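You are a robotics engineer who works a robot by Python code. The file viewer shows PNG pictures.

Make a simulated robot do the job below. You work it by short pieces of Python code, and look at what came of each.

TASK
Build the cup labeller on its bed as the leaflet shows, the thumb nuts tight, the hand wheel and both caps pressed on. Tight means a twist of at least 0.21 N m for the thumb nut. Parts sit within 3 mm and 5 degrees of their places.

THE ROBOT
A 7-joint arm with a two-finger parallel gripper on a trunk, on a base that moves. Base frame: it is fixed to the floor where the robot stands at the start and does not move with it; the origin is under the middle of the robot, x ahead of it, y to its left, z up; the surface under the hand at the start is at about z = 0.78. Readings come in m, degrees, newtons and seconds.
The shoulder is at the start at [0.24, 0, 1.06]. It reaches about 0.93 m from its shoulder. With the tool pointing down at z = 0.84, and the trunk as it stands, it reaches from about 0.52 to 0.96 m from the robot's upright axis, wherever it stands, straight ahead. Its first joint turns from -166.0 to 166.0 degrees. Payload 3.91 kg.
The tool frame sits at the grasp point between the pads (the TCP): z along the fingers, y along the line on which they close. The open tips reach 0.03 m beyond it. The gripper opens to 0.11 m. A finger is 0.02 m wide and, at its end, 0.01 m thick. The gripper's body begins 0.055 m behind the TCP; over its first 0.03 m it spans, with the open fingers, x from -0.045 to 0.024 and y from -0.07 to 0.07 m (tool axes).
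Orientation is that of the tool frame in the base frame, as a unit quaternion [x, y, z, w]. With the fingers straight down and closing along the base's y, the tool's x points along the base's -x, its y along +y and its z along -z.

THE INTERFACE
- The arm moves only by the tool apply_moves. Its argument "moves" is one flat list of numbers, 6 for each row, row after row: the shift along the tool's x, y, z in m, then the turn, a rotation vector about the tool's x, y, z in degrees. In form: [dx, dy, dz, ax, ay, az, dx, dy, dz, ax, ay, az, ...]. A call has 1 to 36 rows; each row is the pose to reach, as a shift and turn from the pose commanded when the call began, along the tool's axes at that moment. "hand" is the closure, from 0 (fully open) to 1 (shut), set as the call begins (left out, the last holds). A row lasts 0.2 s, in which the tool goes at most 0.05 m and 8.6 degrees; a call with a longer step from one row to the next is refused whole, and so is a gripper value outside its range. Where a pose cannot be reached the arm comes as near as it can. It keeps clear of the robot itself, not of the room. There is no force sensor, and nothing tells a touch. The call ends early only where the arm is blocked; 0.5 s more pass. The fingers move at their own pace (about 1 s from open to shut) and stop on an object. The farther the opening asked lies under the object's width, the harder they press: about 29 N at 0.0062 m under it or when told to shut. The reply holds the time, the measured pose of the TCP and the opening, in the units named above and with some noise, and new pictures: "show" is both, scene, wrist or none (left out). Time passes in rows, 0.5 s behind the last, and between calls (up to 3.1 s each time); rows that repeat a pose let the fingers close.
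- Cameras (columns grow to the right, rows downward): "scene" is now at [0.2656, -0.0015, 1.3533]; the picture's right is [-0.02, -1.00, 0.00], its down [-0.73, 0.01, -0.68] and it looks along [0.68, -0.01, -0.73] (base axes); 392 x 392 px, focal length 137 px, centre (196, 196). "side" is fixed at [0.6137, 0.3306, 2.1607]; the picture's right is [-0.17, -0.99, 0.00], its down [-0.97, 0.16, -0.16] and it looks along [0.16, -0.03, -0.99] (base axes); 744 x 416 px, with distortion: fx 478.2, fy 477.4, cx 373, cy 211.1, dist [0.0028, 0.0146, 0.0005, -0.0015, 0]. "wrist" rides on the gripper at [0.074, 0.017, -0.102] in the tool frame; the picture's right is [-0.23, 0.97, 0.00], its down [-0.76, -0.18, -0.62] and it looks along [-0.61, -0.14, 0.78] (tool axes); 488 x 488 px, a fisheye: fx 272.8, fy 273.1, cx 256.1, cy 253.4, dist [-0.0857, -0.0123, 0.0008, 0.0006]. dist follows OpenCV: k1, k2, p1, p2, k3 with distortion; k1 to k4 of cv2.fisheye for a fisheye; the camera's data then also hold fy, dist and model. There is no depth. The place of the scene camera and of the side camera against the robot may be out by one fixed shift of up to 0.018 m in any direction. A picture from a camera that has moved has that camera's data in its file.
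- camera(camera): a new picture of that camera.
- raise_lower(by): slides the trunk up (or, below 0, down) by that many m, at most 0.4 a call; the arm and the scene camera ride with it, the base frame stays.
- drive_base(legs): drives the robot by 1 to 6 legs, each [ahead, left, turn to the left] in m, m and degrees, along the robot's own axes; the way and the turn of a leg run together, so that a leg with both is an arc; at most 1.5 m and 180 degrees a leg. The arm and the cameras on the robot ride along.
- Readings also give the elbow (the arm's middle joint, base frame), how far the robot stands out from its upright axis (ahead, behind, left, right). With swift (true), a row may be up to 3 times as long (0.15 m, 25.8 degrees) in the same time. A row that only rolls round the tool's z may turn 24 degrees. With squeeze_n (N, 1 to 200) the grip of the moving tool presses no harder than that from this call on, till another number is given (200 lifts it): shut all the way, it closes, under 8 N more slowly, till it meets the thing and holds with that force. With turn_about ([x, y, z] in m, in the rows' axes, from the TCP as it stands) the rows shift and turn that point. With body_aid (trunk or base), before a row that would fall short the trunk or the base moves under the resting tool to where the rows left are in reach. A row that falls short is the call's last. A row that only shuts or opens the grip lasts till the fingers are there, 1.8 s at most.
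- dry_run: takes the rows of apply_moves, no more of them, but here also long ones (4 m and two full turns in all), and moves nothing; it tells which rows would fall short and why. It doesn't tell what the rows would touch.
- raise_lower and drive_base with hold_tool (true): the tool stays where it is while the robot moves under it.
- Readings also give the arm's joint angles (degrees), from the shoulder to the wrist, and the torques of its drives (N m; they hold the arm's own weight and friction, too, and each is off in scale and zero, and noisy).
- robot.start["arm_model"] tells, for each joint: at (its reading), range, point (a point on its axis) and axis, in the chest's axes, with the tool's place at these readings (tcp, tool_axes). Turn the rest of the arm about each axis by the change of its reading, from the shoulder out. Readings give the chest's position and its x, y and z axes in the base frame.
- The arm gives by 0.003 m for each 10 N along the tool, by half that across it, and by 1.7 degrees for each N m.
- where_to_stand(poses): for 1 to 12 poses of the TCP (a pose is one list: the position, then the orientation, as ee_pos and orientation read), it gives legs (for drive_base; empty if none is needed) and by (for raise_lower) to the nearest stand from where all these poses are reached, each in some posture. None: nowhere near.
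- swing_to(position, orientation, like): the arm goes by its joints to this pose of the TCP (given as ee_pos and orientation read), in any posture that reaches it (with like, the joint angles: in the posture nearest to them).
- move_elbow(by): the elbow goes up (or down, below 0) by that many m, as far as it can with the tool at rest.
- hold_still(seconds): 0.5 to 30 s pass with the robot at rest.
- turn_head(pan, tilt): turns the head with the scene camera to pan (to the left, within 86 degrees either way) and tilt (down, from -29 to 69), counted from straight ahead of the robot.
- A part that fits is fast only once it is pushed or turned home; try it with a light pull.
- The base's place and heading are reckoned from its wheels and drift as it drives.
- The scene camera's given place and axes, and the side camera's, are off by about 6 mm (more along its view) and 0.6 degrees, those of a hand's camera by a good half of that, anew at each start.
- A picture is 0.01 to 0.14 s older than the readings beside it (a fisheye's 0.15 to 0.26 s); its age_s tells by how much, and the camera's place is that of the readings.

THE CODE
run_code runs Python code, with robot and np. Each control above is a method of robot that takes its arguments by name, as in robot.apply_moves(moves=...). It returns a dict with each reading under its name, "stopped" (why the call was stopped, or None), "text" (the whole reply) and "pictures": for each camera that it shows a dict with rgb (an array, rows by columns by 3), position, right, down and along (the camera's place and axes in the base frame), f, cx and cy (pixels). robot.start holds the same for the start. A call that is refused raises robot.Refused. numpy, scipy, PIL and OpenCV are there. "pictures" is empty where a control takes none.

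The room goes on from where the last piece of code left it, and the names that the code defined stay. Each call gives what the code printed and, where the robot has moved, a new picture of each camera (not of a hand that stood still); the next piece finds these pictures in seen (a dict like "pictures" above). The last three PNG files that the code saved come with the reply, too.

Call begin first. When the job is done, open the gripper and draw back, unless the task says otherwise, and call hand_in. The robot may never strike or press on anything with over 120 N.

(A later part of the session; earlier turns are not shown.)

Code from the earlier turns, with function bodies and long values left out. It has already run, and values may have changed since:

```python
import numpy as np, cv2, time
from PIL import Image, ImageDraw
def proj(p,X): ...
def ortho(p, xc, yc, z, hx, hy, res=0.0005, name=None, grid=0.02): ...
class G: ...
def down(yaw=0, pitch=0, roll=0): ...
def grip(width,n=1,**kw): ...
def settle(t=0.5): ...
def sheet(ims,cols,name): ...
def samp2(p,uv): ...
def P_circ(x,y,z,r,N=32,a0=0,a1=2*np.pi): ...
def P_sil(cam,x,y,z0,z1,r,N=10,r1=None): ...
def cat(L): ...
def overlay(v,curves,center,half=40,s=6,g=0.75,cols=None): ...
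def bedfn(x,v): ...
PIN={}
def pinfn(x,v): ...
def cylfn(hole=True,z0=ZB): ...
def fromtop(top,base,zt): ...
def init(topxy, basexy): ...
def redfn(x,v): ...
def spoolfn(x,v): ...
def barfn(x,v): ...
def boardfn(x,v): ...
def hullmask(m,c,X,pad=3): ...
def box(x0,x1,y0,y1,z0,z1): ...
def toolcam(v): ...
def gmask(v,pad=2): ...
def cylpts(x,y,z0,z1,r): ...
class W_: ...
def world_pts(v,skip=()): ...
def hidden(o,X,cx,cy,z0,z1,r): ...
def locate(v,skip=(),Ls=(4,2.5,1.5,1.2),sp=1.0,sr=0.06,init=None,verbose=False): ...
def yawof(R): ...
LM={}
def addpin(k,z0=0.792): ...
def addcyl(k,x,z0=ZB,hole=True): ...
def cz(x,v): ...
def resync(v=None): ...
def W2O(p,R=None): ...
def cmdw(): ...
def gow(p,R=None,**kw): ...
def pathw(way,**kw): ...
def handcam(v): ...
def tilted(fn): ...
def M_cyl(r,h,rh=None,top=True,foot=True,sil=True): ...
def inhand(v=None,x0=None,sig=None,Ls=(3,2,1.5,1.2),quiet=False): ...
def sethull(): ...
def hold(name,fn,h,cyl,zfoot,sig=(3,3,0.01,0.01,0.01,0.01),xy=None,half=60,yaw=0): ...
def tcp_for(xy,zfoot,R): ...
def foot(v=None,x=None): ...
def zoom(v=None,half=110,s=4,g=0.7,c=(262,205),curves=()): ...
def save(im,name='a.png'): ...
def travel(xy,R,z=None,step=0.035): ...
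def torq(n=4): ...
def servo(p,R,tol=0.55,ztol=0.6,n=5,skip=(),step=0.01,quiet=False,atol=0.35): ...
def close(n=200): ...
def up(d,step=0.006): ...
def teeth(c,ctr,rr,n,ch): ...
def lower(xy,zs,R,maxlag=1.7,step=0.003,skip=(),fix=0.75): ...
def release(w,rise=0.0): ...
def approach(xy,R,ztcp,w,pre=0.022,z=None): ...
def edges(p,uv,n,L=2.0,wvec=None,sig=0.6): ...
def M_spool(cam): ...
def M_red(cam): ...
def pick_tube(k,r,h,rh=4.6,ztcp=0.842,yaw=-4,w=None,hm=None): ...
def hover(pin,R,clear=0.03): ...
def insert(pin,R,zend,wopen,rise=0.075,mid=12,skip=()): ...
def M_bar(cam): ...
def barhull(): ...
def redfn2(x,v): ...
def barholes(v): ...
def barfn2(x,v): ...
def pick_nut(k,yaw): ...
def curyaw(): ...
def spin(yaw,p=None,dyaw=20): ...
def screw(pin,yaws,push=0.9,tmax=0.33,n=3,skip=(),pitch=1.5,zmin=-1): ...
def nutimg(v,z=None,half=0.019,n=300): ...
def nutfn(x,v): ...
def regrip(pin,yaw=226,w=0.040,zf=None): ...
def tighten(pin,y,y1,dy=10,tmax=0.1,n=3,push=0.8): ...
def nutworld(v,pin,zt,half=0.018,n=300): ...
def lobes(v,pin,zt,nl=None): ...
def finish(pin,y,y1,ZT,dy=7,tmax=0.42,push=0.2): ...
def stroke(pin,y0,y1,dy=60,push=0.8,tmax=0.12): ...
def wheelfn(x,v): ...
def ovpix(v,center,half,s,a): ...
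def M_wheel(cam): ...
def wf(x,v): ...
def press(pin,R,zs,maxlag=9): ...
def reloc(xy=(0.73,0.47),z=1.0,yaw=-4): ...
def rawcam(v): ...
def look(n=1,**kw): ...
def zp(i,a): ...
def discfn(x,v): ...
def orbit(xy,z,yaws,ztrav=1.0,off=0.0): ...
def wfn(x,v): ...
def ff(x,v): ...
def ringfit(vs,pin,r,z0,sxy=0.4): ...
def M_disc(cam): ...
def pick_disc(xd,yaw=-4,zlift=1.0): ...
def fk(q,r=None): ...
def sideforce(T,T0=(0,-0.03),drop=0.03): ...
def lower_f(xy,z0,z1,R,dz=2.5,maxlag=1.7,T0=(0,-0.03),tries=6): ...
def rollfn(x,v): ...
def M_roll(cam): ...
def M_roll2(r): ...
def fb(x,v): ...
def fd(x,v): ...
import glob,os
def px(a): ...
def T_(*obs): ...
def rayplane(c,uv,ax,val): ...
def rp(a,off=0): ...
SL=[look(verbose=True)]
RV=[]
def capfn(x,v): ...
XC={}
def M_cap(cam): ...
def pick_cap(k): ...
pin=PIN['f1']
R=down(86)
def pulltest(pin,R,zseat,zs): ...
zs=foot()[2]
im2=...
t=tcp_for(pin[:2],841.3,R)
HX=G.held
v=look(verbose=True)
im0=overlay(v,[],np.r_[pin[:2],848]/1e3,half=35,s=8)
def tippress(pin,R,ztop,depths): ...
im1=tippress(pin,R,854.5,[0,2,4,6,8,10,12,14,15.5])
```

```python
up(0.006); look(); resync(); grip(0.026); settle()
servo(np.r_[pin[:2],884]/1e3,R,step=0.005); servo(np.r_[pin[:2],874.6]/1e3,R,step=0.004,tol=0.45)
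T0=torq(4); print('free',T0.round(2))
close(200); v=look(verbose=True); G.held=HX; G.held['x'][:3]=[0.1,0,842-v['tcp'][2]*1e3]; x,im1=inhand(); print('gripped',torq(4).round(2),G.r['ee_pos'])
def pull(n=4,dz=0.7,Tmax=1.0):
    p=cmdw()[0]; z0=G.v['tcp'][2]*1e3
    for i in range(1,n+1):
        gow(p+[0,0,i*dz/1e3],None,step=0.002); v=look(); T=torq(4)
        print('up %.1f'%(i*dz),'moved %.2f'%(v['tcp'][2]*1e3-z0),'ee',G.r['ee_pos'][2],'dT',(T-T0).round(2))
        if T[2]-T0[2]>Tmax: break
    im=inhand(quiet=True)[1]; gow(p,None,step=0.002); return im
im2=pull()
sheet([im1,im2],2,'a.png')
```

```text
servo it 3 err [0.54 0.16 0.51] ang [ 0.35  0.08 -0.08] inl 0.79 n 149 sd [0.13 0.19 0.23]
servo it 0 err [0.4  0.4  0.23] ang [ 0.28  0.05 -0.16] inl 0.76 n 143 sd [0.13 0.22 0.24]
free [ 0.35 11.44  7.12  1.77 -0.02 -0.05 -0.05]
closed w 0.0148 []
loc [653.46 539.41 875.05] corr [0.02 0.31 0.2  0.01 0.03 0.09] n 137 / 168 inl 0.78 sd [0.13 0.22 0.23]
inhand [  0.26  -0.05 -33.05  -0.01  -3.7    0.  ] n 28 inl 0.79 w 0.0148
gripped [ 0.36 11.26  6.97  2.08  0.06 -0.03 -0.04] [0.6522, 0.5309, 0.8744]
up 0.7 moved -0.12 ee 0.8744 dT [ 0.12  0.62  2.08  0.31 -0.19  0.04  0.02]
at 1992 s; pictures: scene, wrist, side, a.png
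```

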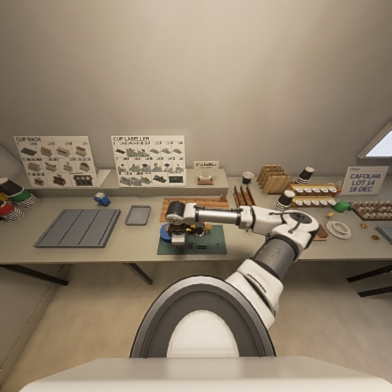

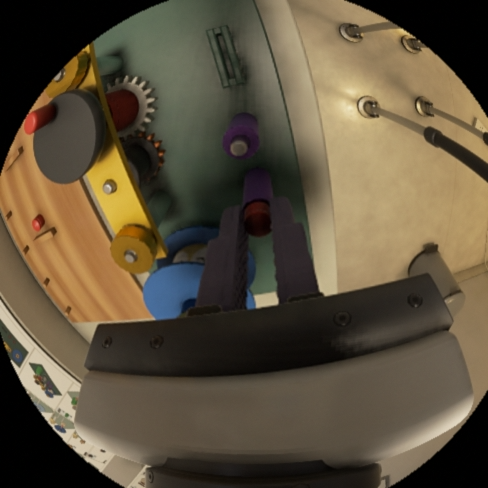

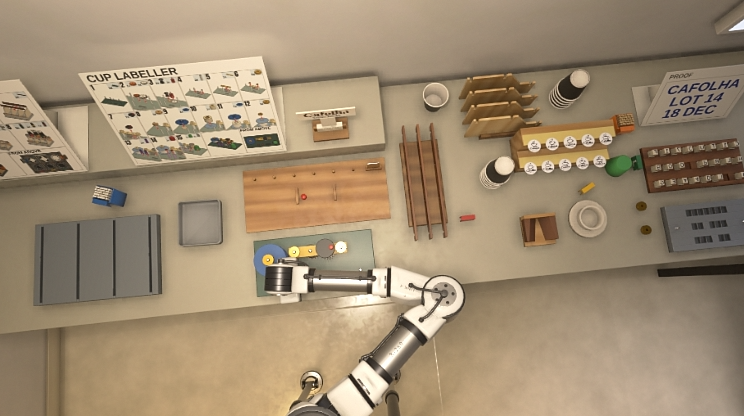

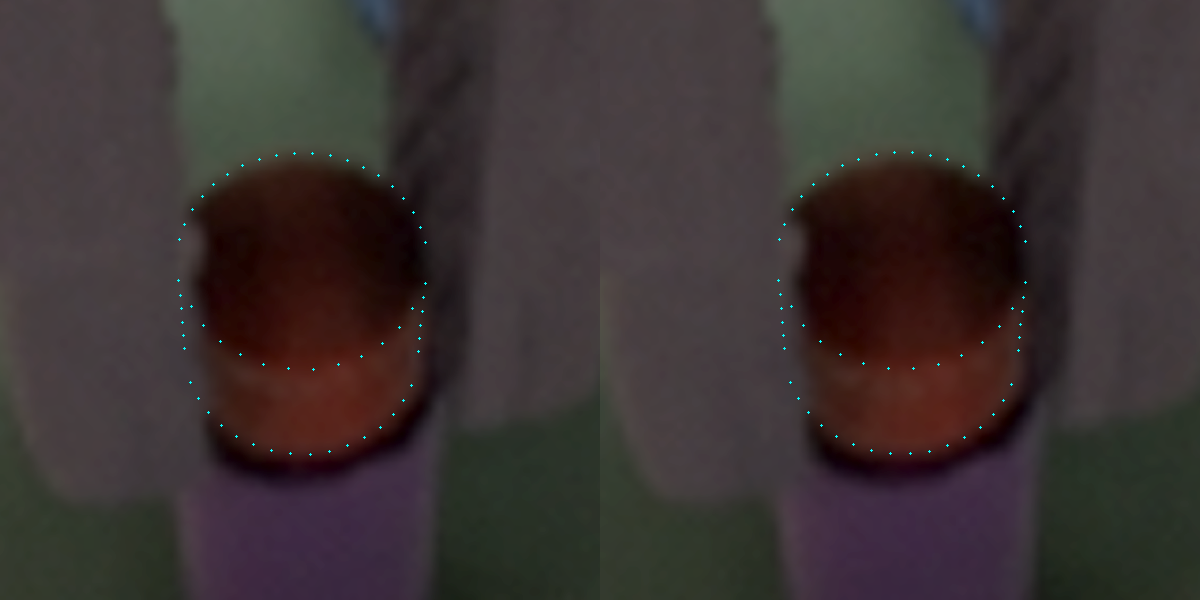

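```python
release(0.026); look(); resync(); up(0.022,0.006); look(); grip(0.0); settle()
im1=tippress(pin,R,858.1,[0,4,8,11,13.5])
up(0.02); grip(0.04); v=look(verbose=True); im0=overlay(v,[],np.r_[pin[:2],848]/1e3,half=35,s=8)
LM['capA']=dict(fn=lambda v,p=pin.copy():P_circ(p[0]/1e3,p[1]/1e3,0.85,0.001,3),cyl=[(pin[0]/1e3,pin[1]/1e3,0.842,0.857,0.008)])
up(0.96-cmdw()[0][2],0.02); spin(86,[0.78,0.52,0.96]); spin(86,[XC['cap2'][0]/1e3,XC['cap2'][1]/1e3,0.92]); look(verbose=True); resync()
ims,x1,x2=pick_cap('cap2'); xe=G.held['x'].copy()
G.held['x']=np.array([(xe[0]+x2[0])/2,0,xe[2],0,0,0.]); sethull(); print(G.held['x'])
sheet([im0,im1]+[np.asarray(Image.fromarray(np.asarray(i)).resize((560,560))) for i in ims],2,'a.png')
```

```text
servo it 1 err [ 0.23  0.04 -0.33] ang [0.22 0.07 0.  ] inl 0.75 n 181 sd [0.12 0.2  0.21]
free T [ 0.37 11.39  7.11  1.81 -0.03 -0.05 -0.05]
depth 0 tips z 858.22 ee 0.8886 lag [0.26 0.04 0.12] T [-0.02 11.38  7.28  1.58  0.03  0.01 -0.06] w 0.0001 inl 0.78 None
depth 4 tips z 857.93 ee 0.8885 lag [0.15 0.13 3.83] T [ 0.32 10.46  4.23  0.82  0.    0.07 -0.04] w 0.0001 inl 0.82 None
depth 8 tips z 857.66 ee 0.8884 lag [0.17 0.33 7.56] T [ 0.1   9.25  1.31  0.02 -0.08  0.18 -0.1 ] w 0.0001 inl 0.82 None
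depth 11 tips z 858.20 ee 0.8884 lag [ 0.43  0.26 11.1 ] T [ 0.23  8.61 -0.44 -1.32 -0.5   0.35 -0.04] w 0.0001 inl 0.83 None
depth 13.5 tips z 857.94 ee 0.8883 lag [ 0.14  0.3  13.34] T [ 0.12  7.34 -3.02 -1.1  -0.03  0.15 -0.02] w 0.0001 inl 0.79 None
loc [653.21 539.79 913.81] corr [ 0.13  0.61  0.6  -0.    0.05 -0.02] n 206 / 226 inl 0.76 sd [0.15 0.25 0.27]
loc [891.29 491.02 918.54] corr [ 0.05 -0.04 -0.6  -0.    0.02 -0.05] n 226 / 255 inl 0.74 sd [0.18 0.22 0.21]
servo it 1 err [ 0.4 -0.   0.2] ang [ 0.3   0.09 -0.06] inl 0.75 n 118 sd [0.12 0.19 0.18]
servo it 1 err [-0.4   0.23  0.17] ang [0.25 0.11 0.03] inl 0.73 n 104 sd [0.11 0.19 0.14]
closed w 0.0151 []
loc [890.97 488.7  819.75] corr [ 0.14 -0.22 -0.44 -0.02 -0.01  0.04] n 62 / 79 inl 0.69 sd [0.15 0.84 0.18]
expected in hand [  0.21  -0.27 -32.55]
inhand [  0.34  -0.45 -32.55  -0.    -3.81   0.  ] n 27 inl 0.63 w 0.0151
loc [890.6  488.64 899.47] corr [-0.27  0.66 -0.1   0.   -0.02  0.05] n 139 / 169 inl 0.74 sd [0.2  0.4  0.19]
inhand [ -0.23  -0.02 -32.55  -0.03  -2.06  -0.  ] n 31 inl 0.94 w 0.0151
[ -0.0111   0.     -32.5511   0.       0.       0.    ]
at 2032 s; pictures: scene, wrist, side, a.png
```

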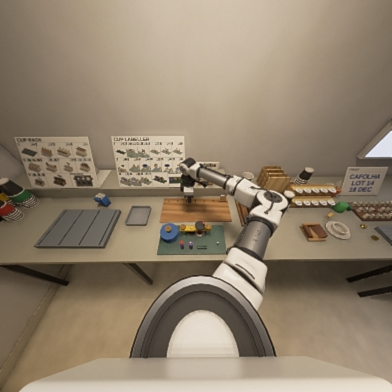

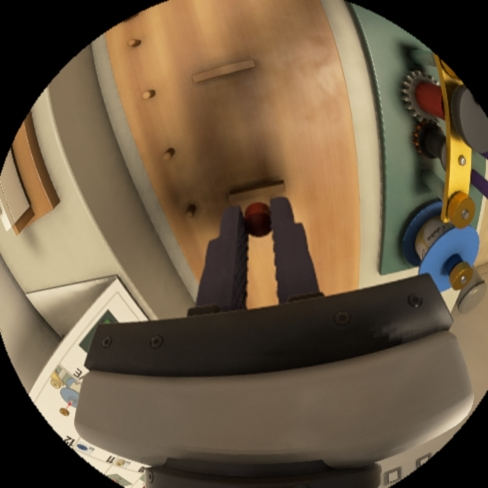

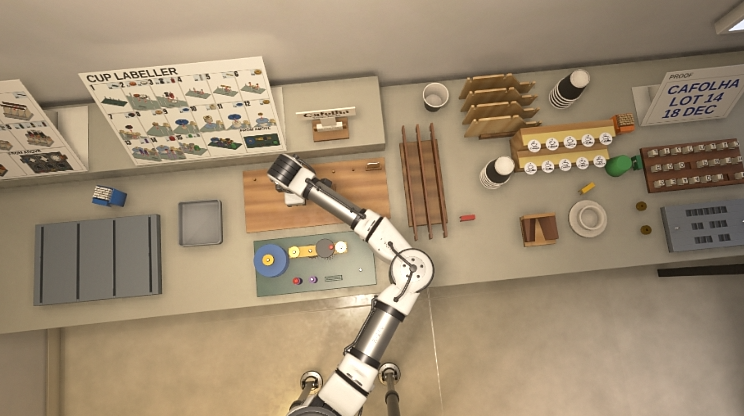

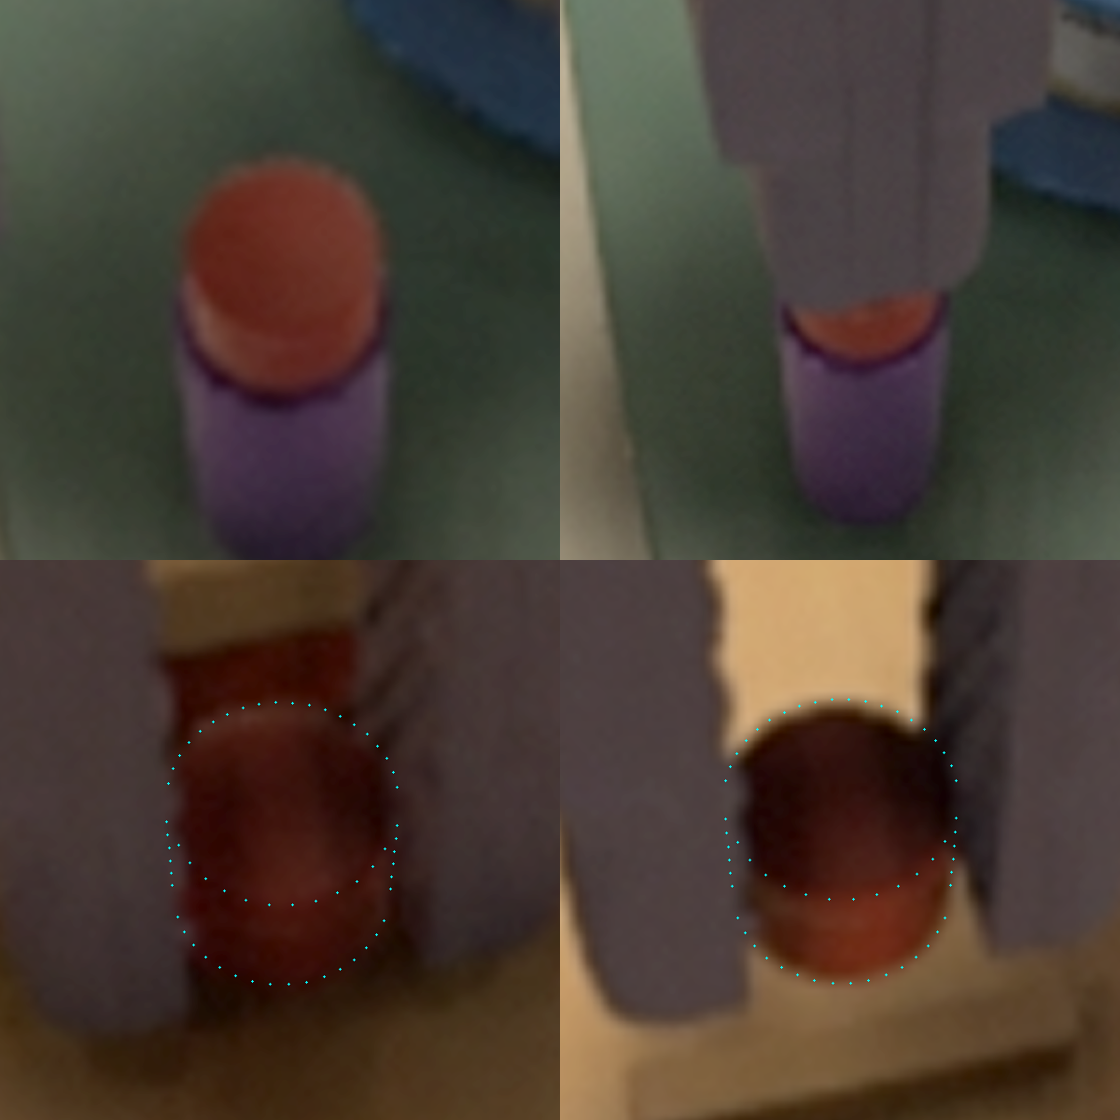

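```python
pin=PIN['f2']; R=down(86)
up(0.96-cmdw()[0][2],0.02); spin(86,[0.78,0.50,0.96])
x,im=hover(pin,R); print(foot(),G.q)
G.held['x'][0]=0.0
servo(tcp_for(pin[:2],pin[2]+3,R),R,step=0.006,tol=0.45)
ims=[im]
for z in (850.5,848.5,846.5,844.5,842.5,840.5,838.5):
    t=tcp_for(pin[:2],z,R); gow(t,R,step=0.002); v=look(); e=(v['tcp']-t)*1e3; T=torq(2); x,im=inhand(quiet=True); ims.append(im)
    print('cmd',z,'foot',foot().round(2),'lag',e.round(2),'F',sideforce(T,(-0.02,-0.02)).round(1),'T',T.round(2),'inhand',x[:2].round(2),'inl %.2f'%v['fit']['inl'])
    if e[2]>2.5: break
sheet([ims[0],ims[2],ims[-1]],3,'a.png')
```

```text
servo it 1 err [ 0.14  0.1  -0.01] ang [ 0.17 -0.1  -0.06] inl 0.91 n 136 sd [0.13 0.26 0.25]
inhand [ -0.13   0.03 -32.55  -0.01  -2.53   0.  ] n 25 inl 0.72 w 0.0151
[650.2033 496.4227 873.099 ] [ 66.1  83.9 -98.8 141.2  79.2 -89.  -14.6]
servo it 2 err [ 0.24  0.17 -0.41] ang [ 0.24 -0.25 -0.1 ] inl 0.79 n 111 sd [0.14 0.26 0.26]
cmd 850.5 foot [649.88 496.56 850.31] lag [-0.27  0.15 -0.19] F [0.1 0.2] T [ 0.36 11.37  6.94  2.14 -0.02 -0.06 -0.06] inhand [-0.16  0.04] inl 0.86
cmd 848.5 foot [650.01 496.54 848.59] lag [-0.03  0.11  0.09] F [0.1 0.2] T [ 0.68 11.42  7.04  2.08 -0.01 -0.07 -0.04] inhand [-0.2   0.03] inl 0.88
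cmd 846.5 foot [649.91 496.47 846.43] lag [-0.18  0.06 -0.07] F [0.2 0.1] T [ 0.31 11.38  7.11  1.9   0.01 -0.06 -0.13] inhand [-0.08 -0.05] inl 0.86
cmd 844.5 foot [649.97 496.51 844.47] lag [-0.18  0.07 -0.03] F [0.8 2.3] T [ 1.1  11.71  6.48  1.43 -0.03 -0.6  -0.06] inhand [-0.1  -0.02] inl 0.87
cmd 842.5 foot [649.95 496.49 842.72] lag [-0.18  0.13  0.22] F [0.2 0.6] T [ 0.52 11.09  6.6   1.82 -0.02 -0.18 -0.06] inhand [-0.68 -0.42] inl 0.89
cmd 840.5 foot [649.89 496.41 842.2 ] lag [-0.33 -0.03  1.7 ] F [0.6 2.3] T [ 1.32 10.98  5.4   1.41 -0.06 -0.58 -0.06] inhand [-1.01 -0.96] inl 0.86
cmd 838.5 foot [649.89 496.43 842.18] lag [-0.37  0.02  3.67] F [0.3 2.4] T [ 1.1  10.76  3.86  0.64 -0.14 -0.56 -0.13] inhand [-0.72 -0.4 ] inl 0.83
at 2056 s; pictures: scene, wrist, side, a.png
```

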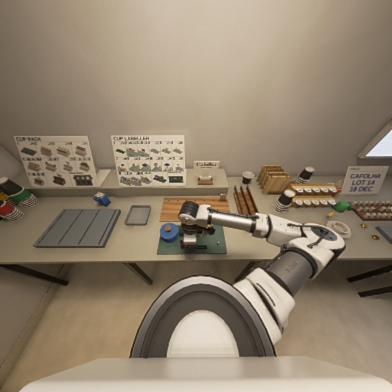

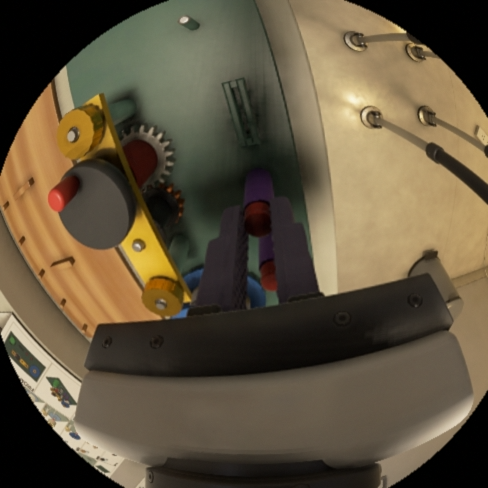

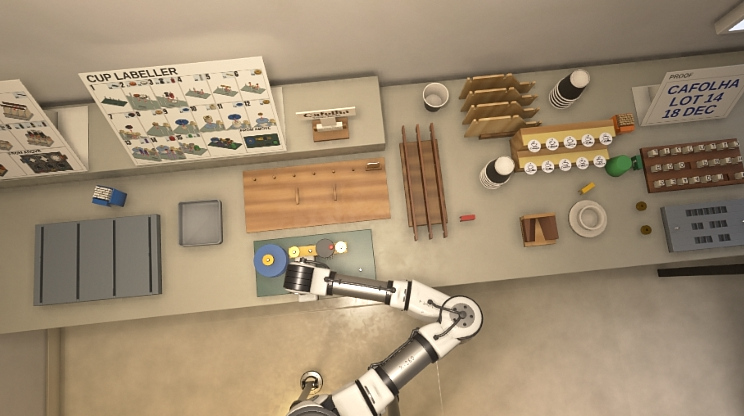

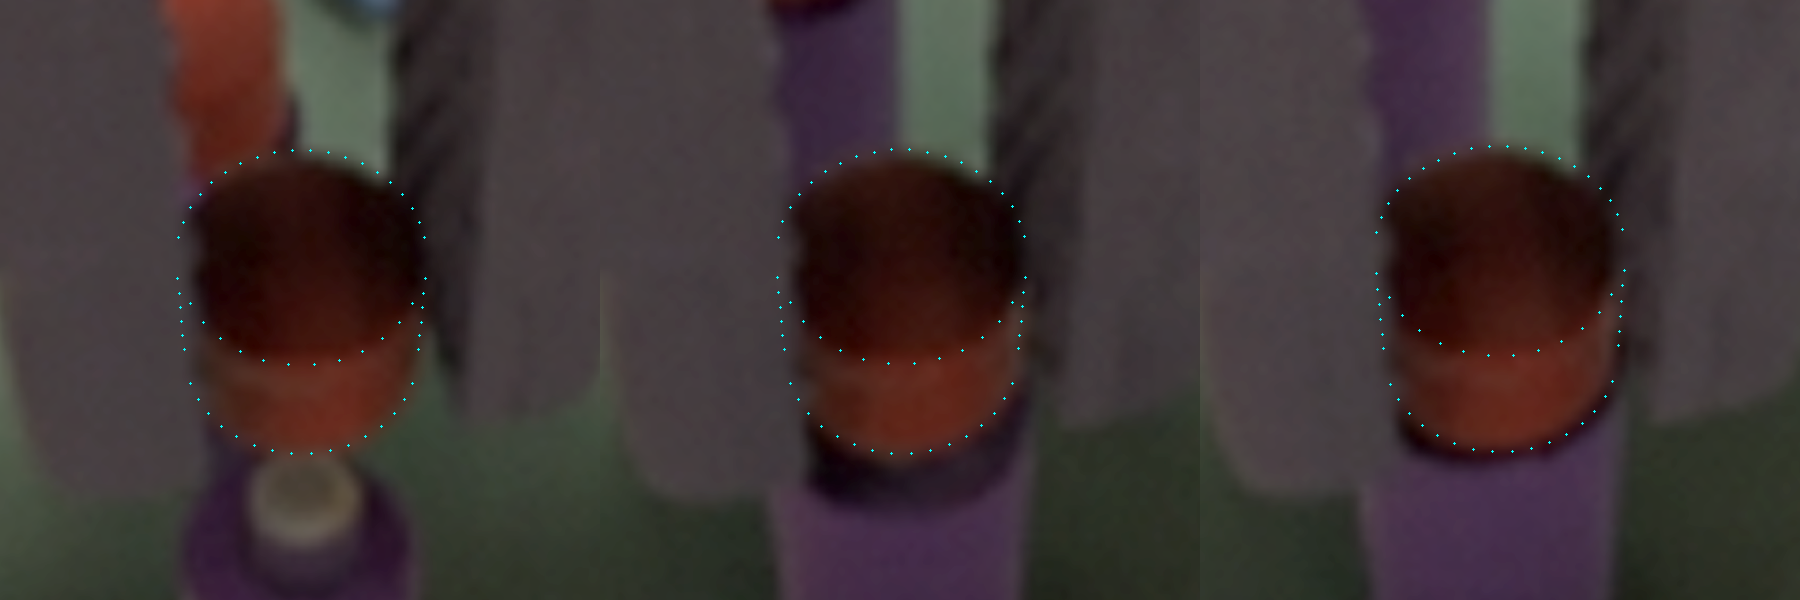

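```python
t=tcp_for(pin[:2]+[0,0.3],841.7,R); gow(t,R,step=0.002); HX=G.held
release(0.026); look(); resync(); up(0.022,0.006); v=look(verbose=True); im0=overlay(v,[],np.r_[pin[:2],848]/1e3,half=35,s=8)
grip(0.0); settle()
im1=tippress(pin,R,858.1,[0,3,6,9,12,15,17])
up(0.006); look(); resync(); grip(0.026); settle()
servo(np.r_[pin[:2],884]/1e3,R,step=0.005); servo(np.r_[pin[:2],874.6]/1e3,R,step=0.004,tol=0.45)
T0=torq(4); print('free',T0.round(2))
close(200); v=look(verbose=True); G.held=HX; G.held['x'][:3]=[0.1,0,842-v['tcp'][2]*1e3]; x,im2=inhand(); print('gripped',torq(4).round(2),G.r['ee_pos'])
im3=pull()
sheet([im0,im1]+[np.asarray(Image.fromarray(np.asarray(i)).resize((560,560))) for i in (im2,im3)],2,'a.png')
```

```text
loc [649.57 495.67 896.06] corr [ 0.01  0.79  1.23 -0.    0.04  0.02] n 132 / 155 inl 0.80 sd [0.13 0.25 0.26]
servo it 1 err [-0.15  0.43  0.08] ang [-0.11  0.02  0.04] inl 0.88 n 131 sd [0.12 0.25 0.22]
free T [ 0.32 11.    7.01  1.53 -0.02 -0.05 -0.04]
depth 0 tips z 858.53 ee 0.8879 lag [-0.54  0.04  0.43] T [ 0.18 10.82  6.14  1.61 -0.06  0.05 -0.05] w 0.0002 inl 0.83 None
depth 3 tips z 858.53 ee 0.8878 lag [-0.59  0.01  3.43] T [ 0.18 10.04  3.96  0.66 -0.12  0.04 -0.06] w 0.0002 inl 0.84 None
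depth 6 tips z 858.45 ee 0.8878 lag [-0.75  0.02  6.35] T [ 0.46  9.6   2.    0.1  -0.1   0.09 -0.09] w 0.0002 inl 0.83 None
depth 9 tips z 858.30 ee 0.8877 lag [-0.59  0.04  9.2 ] T [ 0.2   8.6   0.24 -1.18 -0.41  0.17 -0.1 ] w 0.0002 inl 0.81 None
depth 12 tips z 858.43 ee 0.8877 lag [-0.46  0.51 12.33] T [ 0.25  7.92 -2.18 -1.46 -0.17  0.18 -0.05] w 0.0002 inl 0.85 None
depth 15 tips z 858.32 ee 0.8876 lag [-0.63  0.38 15.22] T [-0.12  6.98 -4.49 -1.71 -0.2   0.23 -0.07] w 0.0002 inl 0.82 None
depth 17 tips z 858.33 ee 0.8876 lag [-0.77  0.51 17.23] T [-0.03  6.24 -5.53 -3.15 -0.56  0.5  -0.1 ] w 0.0002 inl 0.85 None
servo it 1 err [0.05 0.44 0.47] ang [-0.09 -0.01  0.01] inl 0.88 n 113 sd [0.12 0.25 0.24]
servo it 5 err [0.19 0.25 0.1 ] ang [-0.11 -0.05  0.04] inl 0.86 n 104 sd [0.12 0.24 0.25]
free [ 0.37 11.28  6.98  2.01 -0.04 -0.04 -0.01]
closed w 0.0148 []
loc [649.97 496.5  874.76] corr [-0.7   1.61  1.09  0.01  0.   -0.  ] n 97 / 125 inl 0.89 sd [0.12 0.25 0.24]
inhand [  1.06  -0.13 -32.76   0.01  -2.07  -0.  ] n 22 inl 0.86 w 0.0148
gripped [ 0.41 11.03  6.52  2.72  0.32 -0.09 -0.06] [0.6489, 0.4868, 0.8739]
up 0.7 moved 0.05 ee 0.8739 dT [-0.02  0.61  1.94  0.52 -0.15  0.05 -0.06]
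at 2103 s; pictures: scene, wrist, side, a.png
```

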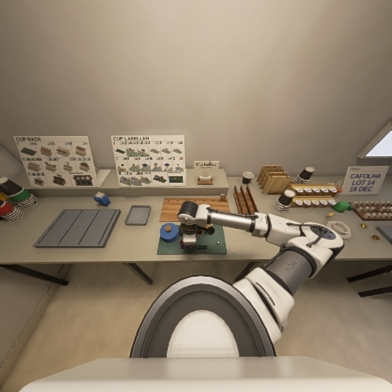

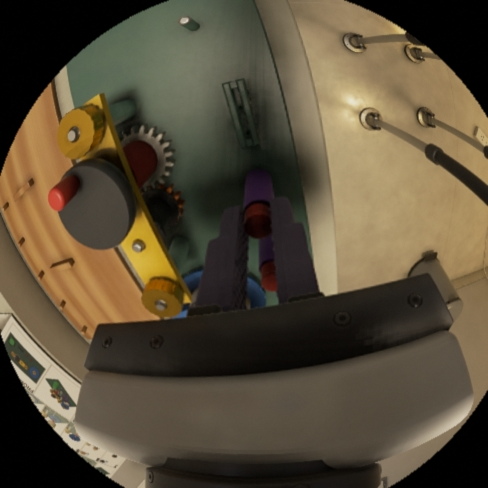

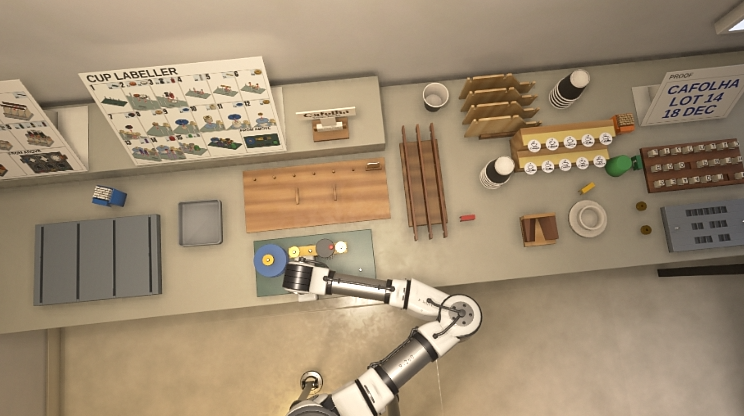

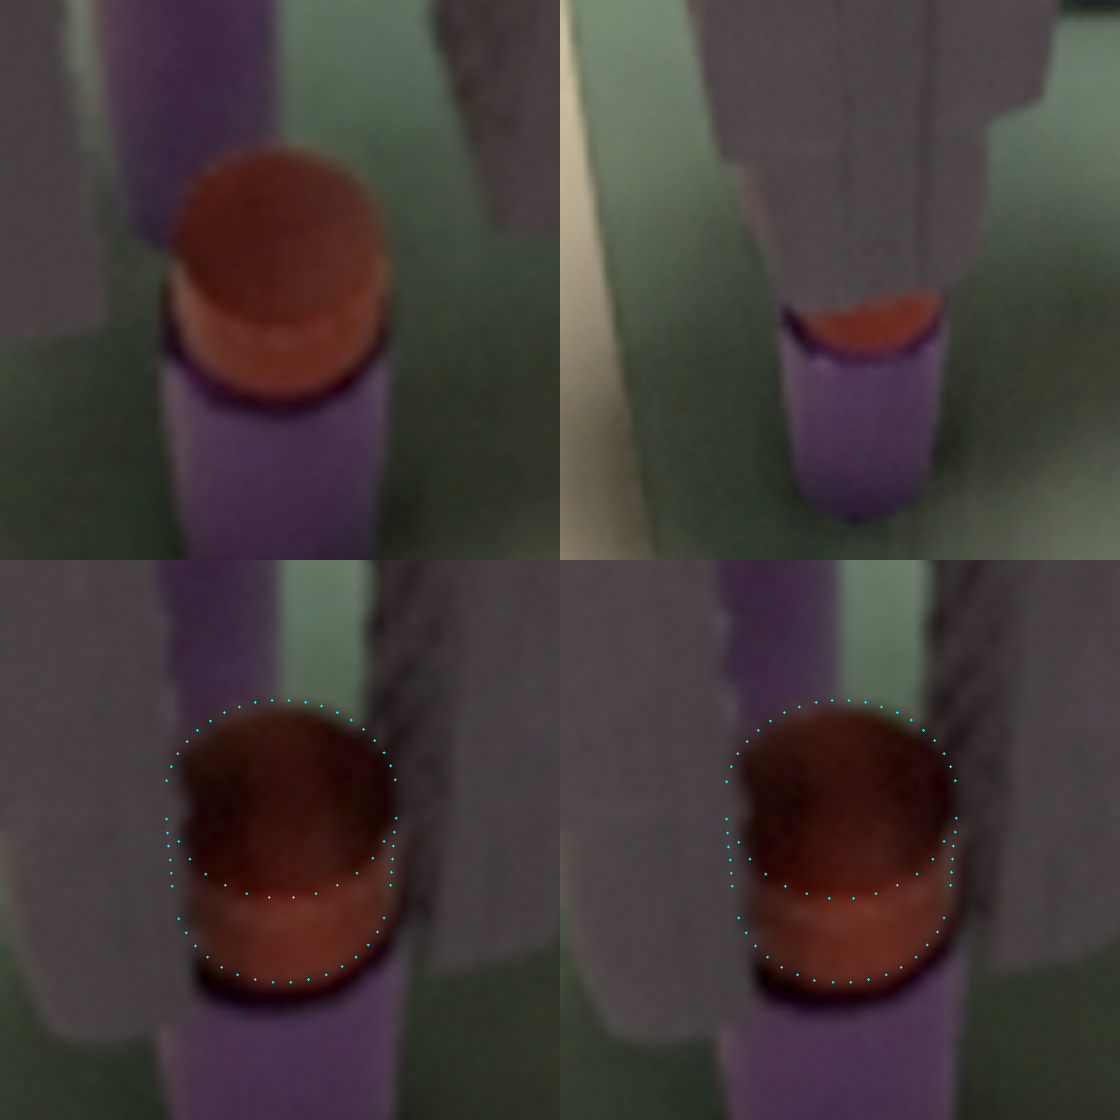

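```python
release(0.026); look(); resync(); up(0.022,0.006); look(); grip(0.0); settle()
im1=tippress(pin,R,858.1,[0,5,10,14])
up(0.03); grip(0.07); look(verbose=True); resync()
LM['capB']=dict(fn=lambda v,p=pin.copy():P_circ(p[0]/1e3,p[1]/1e3,0.85,0.001,3),cyl=[(pin[0]/1e3,pin[1]/1e3,0.842,0.857,0.008)])
QV=[]
up(0.935-cmdw()[0][2],0.01)
for y,c in ((86,(0.66,0.50)),(86,(0.66,0.46)),(-4,(0.70,0.45)),(-80,(0.645,0.375)),(-80,(0.645,0.42))):
    spin(y,[c[0],c[1],0.94]); QV.append(look(verbose=True))
print(G.q)
allv=QV+RV+SL[3:]
sheet([ortho(v,0.645,0.437,0.797,0.02,0.04,res=0.00012,grid=0.01) for v in QV+RV],5,'a.png')
```

```text
servo it 2 err [ 0.13 -0.19  0.28] ang [-0.09 -0.01  0.03] inl 0.81 n 137 sd [0.13 0.25 0.23]
free T [ 0.32 11.19  6.81  1.58 -0.03 -0.02 -0.07]
depth 0 tips z 858.83 ee 0.8882 lag [ 0.15 -0.32  0.73] T [ 0.35 11.09  7.16  1.54 -0.04 -0.03 -0.04] w 0.0 inl 0.83 None
depth 5 tips z 858.64 ee 0.8878 lag [-0.04 -0.43  5.54] T [ 0.04  9.91  3.28  0.34  0.    0.03 -0.11] w 0.0 inl 0.90 None
depth 10 tips z 858.51 ee 0.888 lag [-0.52 -0.51 10.41] T [ 0.11  8.94 -0.55 -0.55  0.08 -0.12 -0.06] w 0.0 inl 0.87 None
depth 14 tips z 858.36 ee 0.888 lag [-0.84 -0.7  14.26] T [-0.12  7.72 -2.42 -0.98 -0.15  0.18 -0.08] w 0.0 inl 0.85 None
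loc [650.52 495.2  925.24] corr [-0.16  0.37  0.5  -0.03  0.03  0.06] n 181 / 200 inl 0.83 sd [0.16 0.29 0.26]
loc [659.21 500.46 940.1 ] corr [ 0.37  0.23 -0.26 -0.02  0.04  0.08] n 206 / 220 inl 0.84 sd [0.16 0.3  0.22]
loc [659.27 459.98 940.55] corr [-0.13  0.44  0.06 -0.    0.03  0.03] n 193 / 218 inl 0.87 sd [0.17 0.26 0.29]
loc [697.94 450.28 938.55] corr [ 0.93  0.67 -0.3   0.01 -0.01 -0.03] n 222 / 246 inl 0.81 sd [0.18 0.27 0.17]
loc [644.4  375.   938.66] corr [-0.36 -0.02 -0.19  0.01  0.05 -0.03] n 163 / 174 inl 0.85 sd [0.17 0.32 0.28]
loc [644.73 420.92 938.81] corr [ 0.04  0.48  0.63  0.03  0.04 -0.02] n 156 / 163 inl 0.90 sd [0.18 0.36 0.26]
[ 80.1  82.4 -90.  141.6  85.1 -95.7 136.8]
at 2138 s; pictures: scene, wrist, side
```

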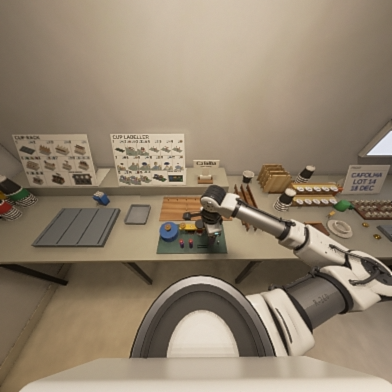

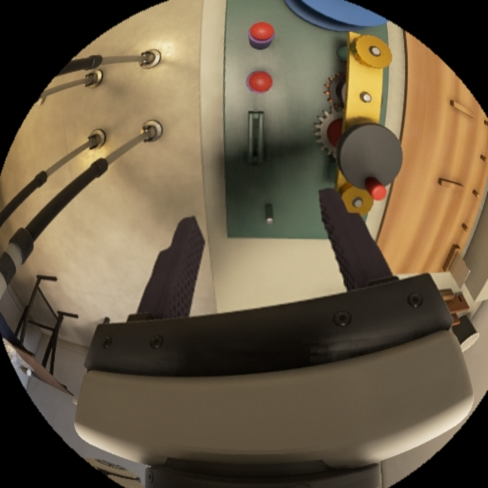

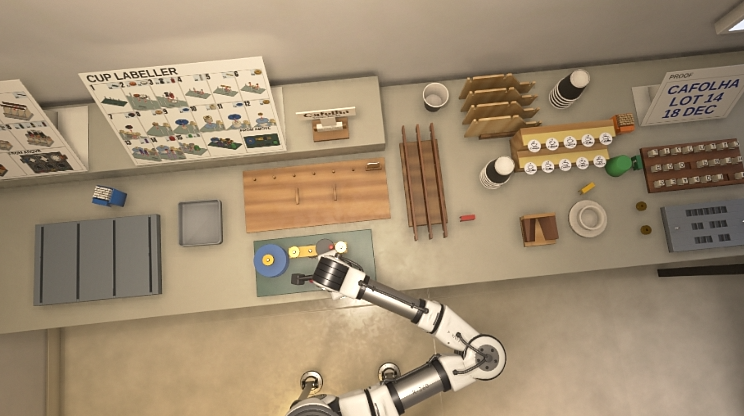

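```python
print(os.path.getmtime('a.png'),os.path.getsize('a.png'))
def orth(v,c,z,hx,hy,res=0.1,yaw=-4.04,g=0.6):
    """top view on plane z; rows: bed +x up, columns: bed +y left (mm)"""
    a=np.radians(yaw); ex=np.array([np.cos(a),np.sin(a),0]); ey=np.array([-np.sin(a),np.cos(a),0])
    u=np.arange(hx,-hx,-res); w=np.arange(hy,-hy,-res)
    X=(np.r_[c,z]+u[:,None,None]*ex+w[None,:,None]*ey)/1e3
    uv=proj(v,X.reshape(-1,3)); im=samp2(v,uv).reshape(len(u),len(w),3)
    im=np.clip(im,0,255); im=im/np.percentile(im,99.5); return (np.clip(im,0,1)**g*255).astype(np.uint8)
ims=[orth(v,(645,437),799,15,36,res=0.12) for v in QV+RV+SL[3:5]]
sheet(ims,3,'b.png')
```

```text
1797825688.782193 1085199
at 2138 s; pictures: b.png
```

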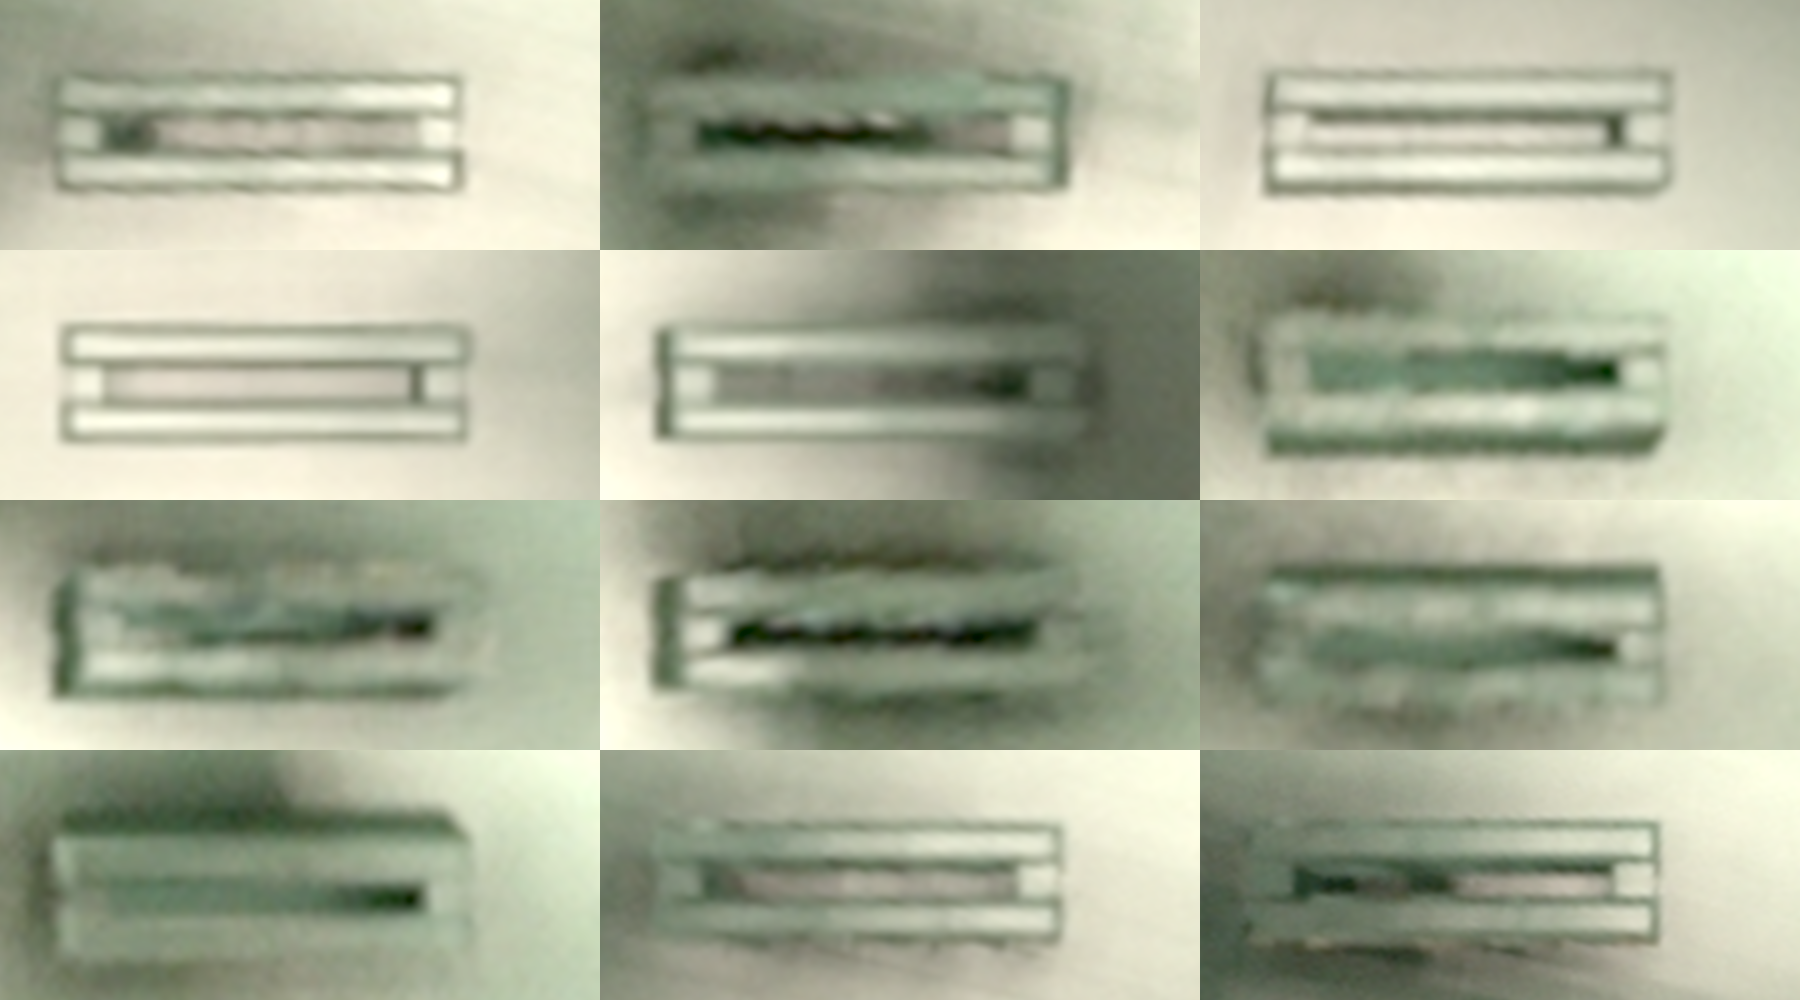

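```python
ims=[orth(v,(644.4,441.5),803,12,30,res=0.1) for v in QV+RV+SL[3:5]]
for im in ims: im[120,::8]=(255,0,0); im[::8,300]=(255,0,0)
sheet(ims,3,'b.png')
print(sorted(glob.glob('*.png')))
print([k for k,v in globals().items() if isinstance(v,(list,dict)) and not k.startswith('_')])
```

```text
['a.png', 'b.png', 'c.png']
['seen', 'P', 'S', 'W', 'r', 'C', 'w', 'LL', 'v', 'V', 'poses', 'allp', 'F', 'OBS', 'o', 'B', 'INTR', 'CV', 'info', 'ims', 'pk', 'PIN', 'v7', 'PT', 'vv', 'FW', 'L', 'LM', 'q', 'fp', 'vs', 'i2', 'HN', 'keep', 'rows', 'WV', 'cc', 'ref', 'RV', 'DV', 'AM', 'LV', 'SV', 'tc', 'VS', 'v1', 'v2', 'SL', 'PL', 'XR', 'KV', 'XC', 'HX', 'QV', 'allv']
at 2138 s; pictures: b.png
```

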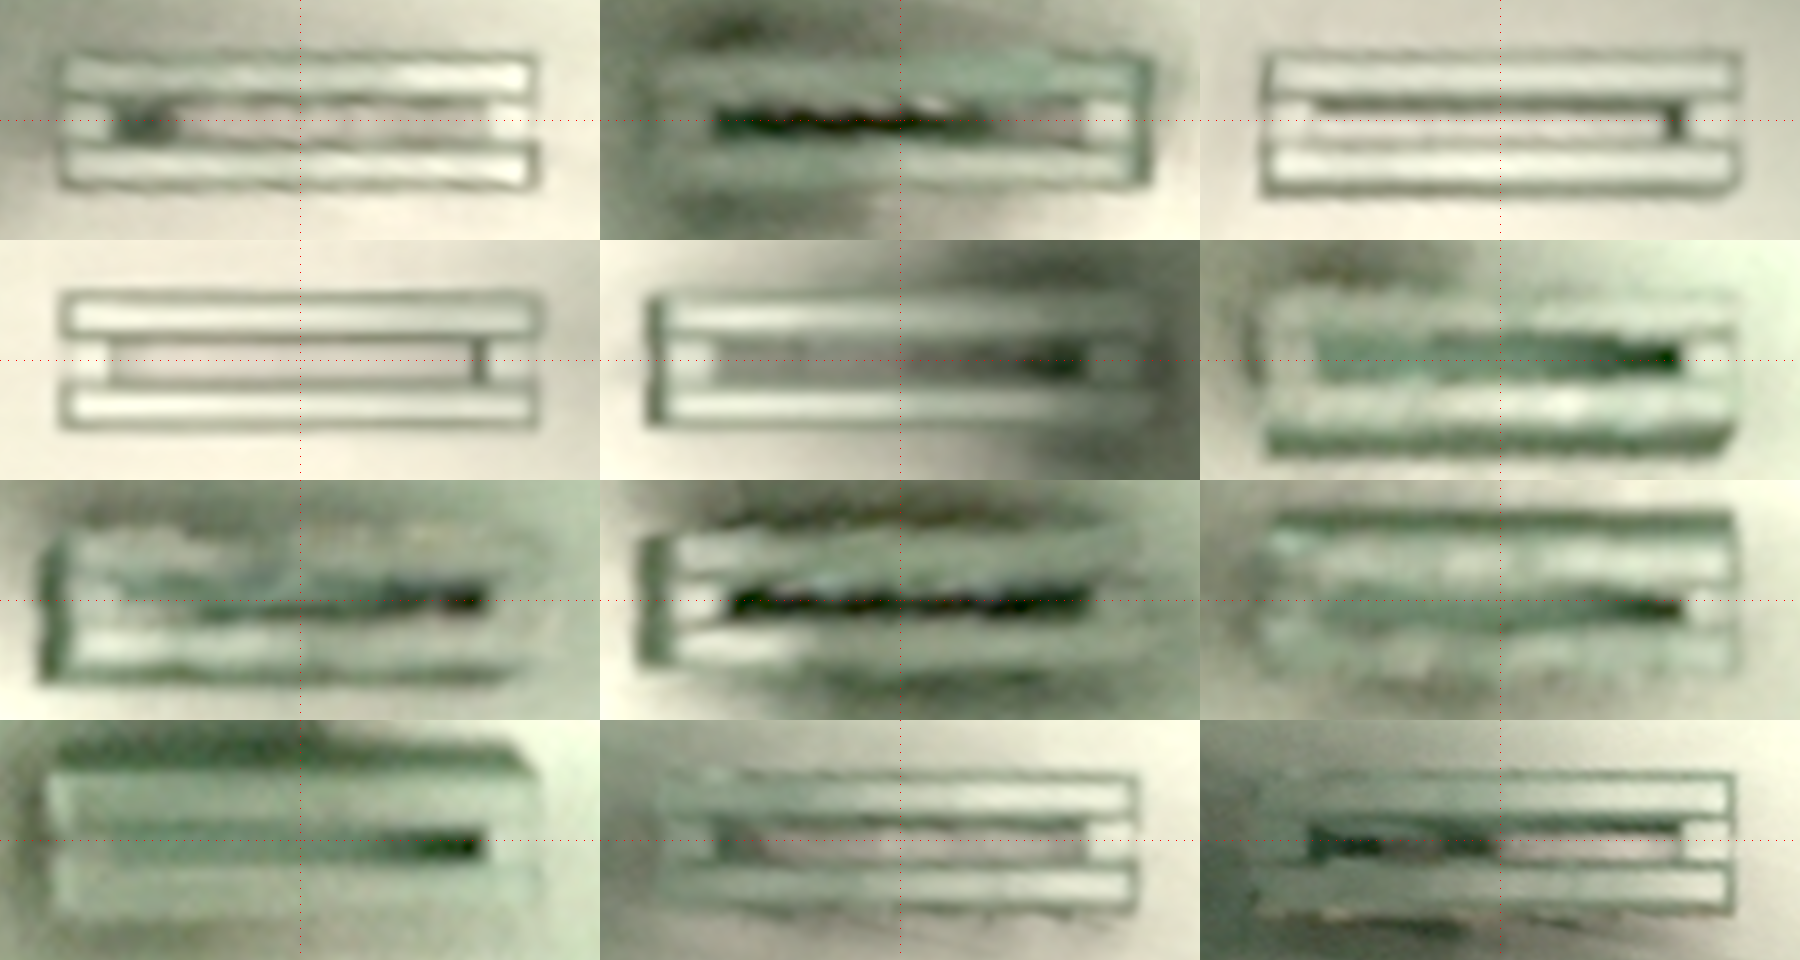

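```python
SLOT=np.array([644.35,441.65,803.0])
for n in ['LL','V','L','F','P','S','W','LV','FW','WV','DV']:
    o=globals()[n]
    if isinstance(o,list): print(n,len(o),[ (np.round(e['position'],2).tolist(),np.round(e['along'],2).tolist()) if isinstance(e,dict) and 'along' in e else type(e).__name__ for e in o[:8]])
    else: print(n,list(o)[:12])
```

```text
LL ['TL', 'TM', 'TR', 'BR', 'BM', 'BL']
V 24 [([0.65, 0.6, 1.03], [0.6, -0.18, -0.78]), ([0.65, 0.5, 1.03], [0.6, -0.18, -0.78]), ([0.65, 0.4, 1.03], [0.6, -0.18, -0.78]), ([0.78, 0.32, 1.02], [0.59, -0.19, -0.78]), ([0.78, 0.46, 1.02], [0.6, -0.18, -0.78]), ([0.78, 0.6, 1.02], [0.6, -0.18, -0.78]), ([0.88, 0.6, 1.03], [0.6, -0.19, -0.78]), ([0.88, 0.46, 1.03], [0.59, -0.18, -0.78])]
L 2 ['tuple', 'tuple']
F ['bar1', 'bar2', 'bar3', 'bar4', 'wg', 'og', 'nut1', 'nut2', 'nut3']
P ['scene', 'wrist', 'side']
S ['position', 'right', 'down', 'along', 'f', 'cx', 'cy', 'fy', 'dist', 'model', 'age_s', 'rgb']
W ['position', 'right', 'down', 'along', 'f', 'cx', 'cy', 'fy', 'dist', 'model', 'age_s', 'rgb']
LV 4 [([0.65, -0.34, 1.01], [-0.34, -0.52, -0.78]), ([0.56, -0.35, 1.0], [0.38, -0.5, -0.78]), ([0.54, -0.45, 1.01], [0.56, 0.29, -0.78]), ([0.62, -0.49, 1.01], [-0.07, 0.62, -0.78])]
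FW 4 [([0.73, 0.77, 1.05], [0.59, -0.18, -0.78]), ([0.73, 0.77, 1.05], [0.59, -0.18, -0.78]), ([0.73, 0.77, 1.05], [0.59, -0.18, -0.78]), ([0.73, 0.77, 1.05], [0.59, -0.18, -0.78])]
WV 4 [([0.79, -0.12, 0.99], [-0.18, -0.6, -0.78]), ([0.69, -0.17, 0.99], [0.6, -0.18, -0.78]), ([0.75, -0.27, 0.99], [0.18, 0.6, -0.78]), ([0.83, -0.25, 0.99], [-0.46, 0.42, -0.78])]
DV 4 [([0.69, 0.05, 0.99], [-0.18, -0.6, -0.78]), ([0.59, -0.01, 0.99], [0.6, -0.18, -0.78]), ([0.64, -0.1, 0.99], [0.18, 0.6, -0.78]), ([0.72, -0.08, 0.99], [-0.46, 0.42, -0.78])]
at 2138 s; pictures: none, as the robot has not moved
```

```python
up(0.97-cmdw()[0][2],0.015); spin(-4,[0.78,0.36,0.97]); look(verbose=True); resync()
PV=[]
for y,c,z in ((-4,(0.90,0.28),0.92),(-4,(0.94,0.27),0.90),(41,(0.93,0.26),0.90),(86,(0.925,0.275),0.90),(-49,(0.93,0.275),0.90),(-80,(0.925,0.27),0.90)):
    spin(y,[c[0],c[1],z]); PV.append(look(verbose=True))
sheet([overlay(v,[],(0.95,0.267,0.812),half=55,s=5.4) for v in PV],3,'b.png')
```

```text
loc [780.15 360.75 968.82] corr [ 0.04  0.6  -0.47  0.    0.03 -0.02] n 243 / 252 inl 0.93 sd [0.21 0.23 0.27]
loc [897.3  278.45 921.37] corr [-0.06  0.55 -0.26 -0.01  0.    0.  ] n 81 / 102 inl 0.93 sd [0.25 0.26 0.41]
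loc [937.61 268.11 900.71] corr [-1.   -0.03  0.04 -0.01  0.01  0.01] n 68 / 68 inl 0.87 sd [0.28 0.24 0.44]
loc [929.42 258.76 899.73] corr [ 0.39 -1.34  0.17 -0.01 -0.   -0.01] n 89 / 107 inl 0.73 sd [0.24 0.2  0.34]
loc [922.77 275.35 899.48] corr [-0.17 -0.07 -0.18 -0.   -0.01  0.01] n 104 / 143 inl 0.69 sd [0.25 0.22 0.34]
loc [929.16 275.04 900.46] corr [ 0.38  0.88 -0.02  0.01 -0.01 -0.04] n 70 / 76 inl 0.70 sd [0.24 0.28 0.33]
loc [924.15 269.52 900.99] corr [-0.22  1.3   1.97  0.02  0.01 -0.03] n 86 / 100 inl 0.86 sd [0.23 0.28 0.31]
at 2156 s; pictures: scene, wrist, side, b.png
```

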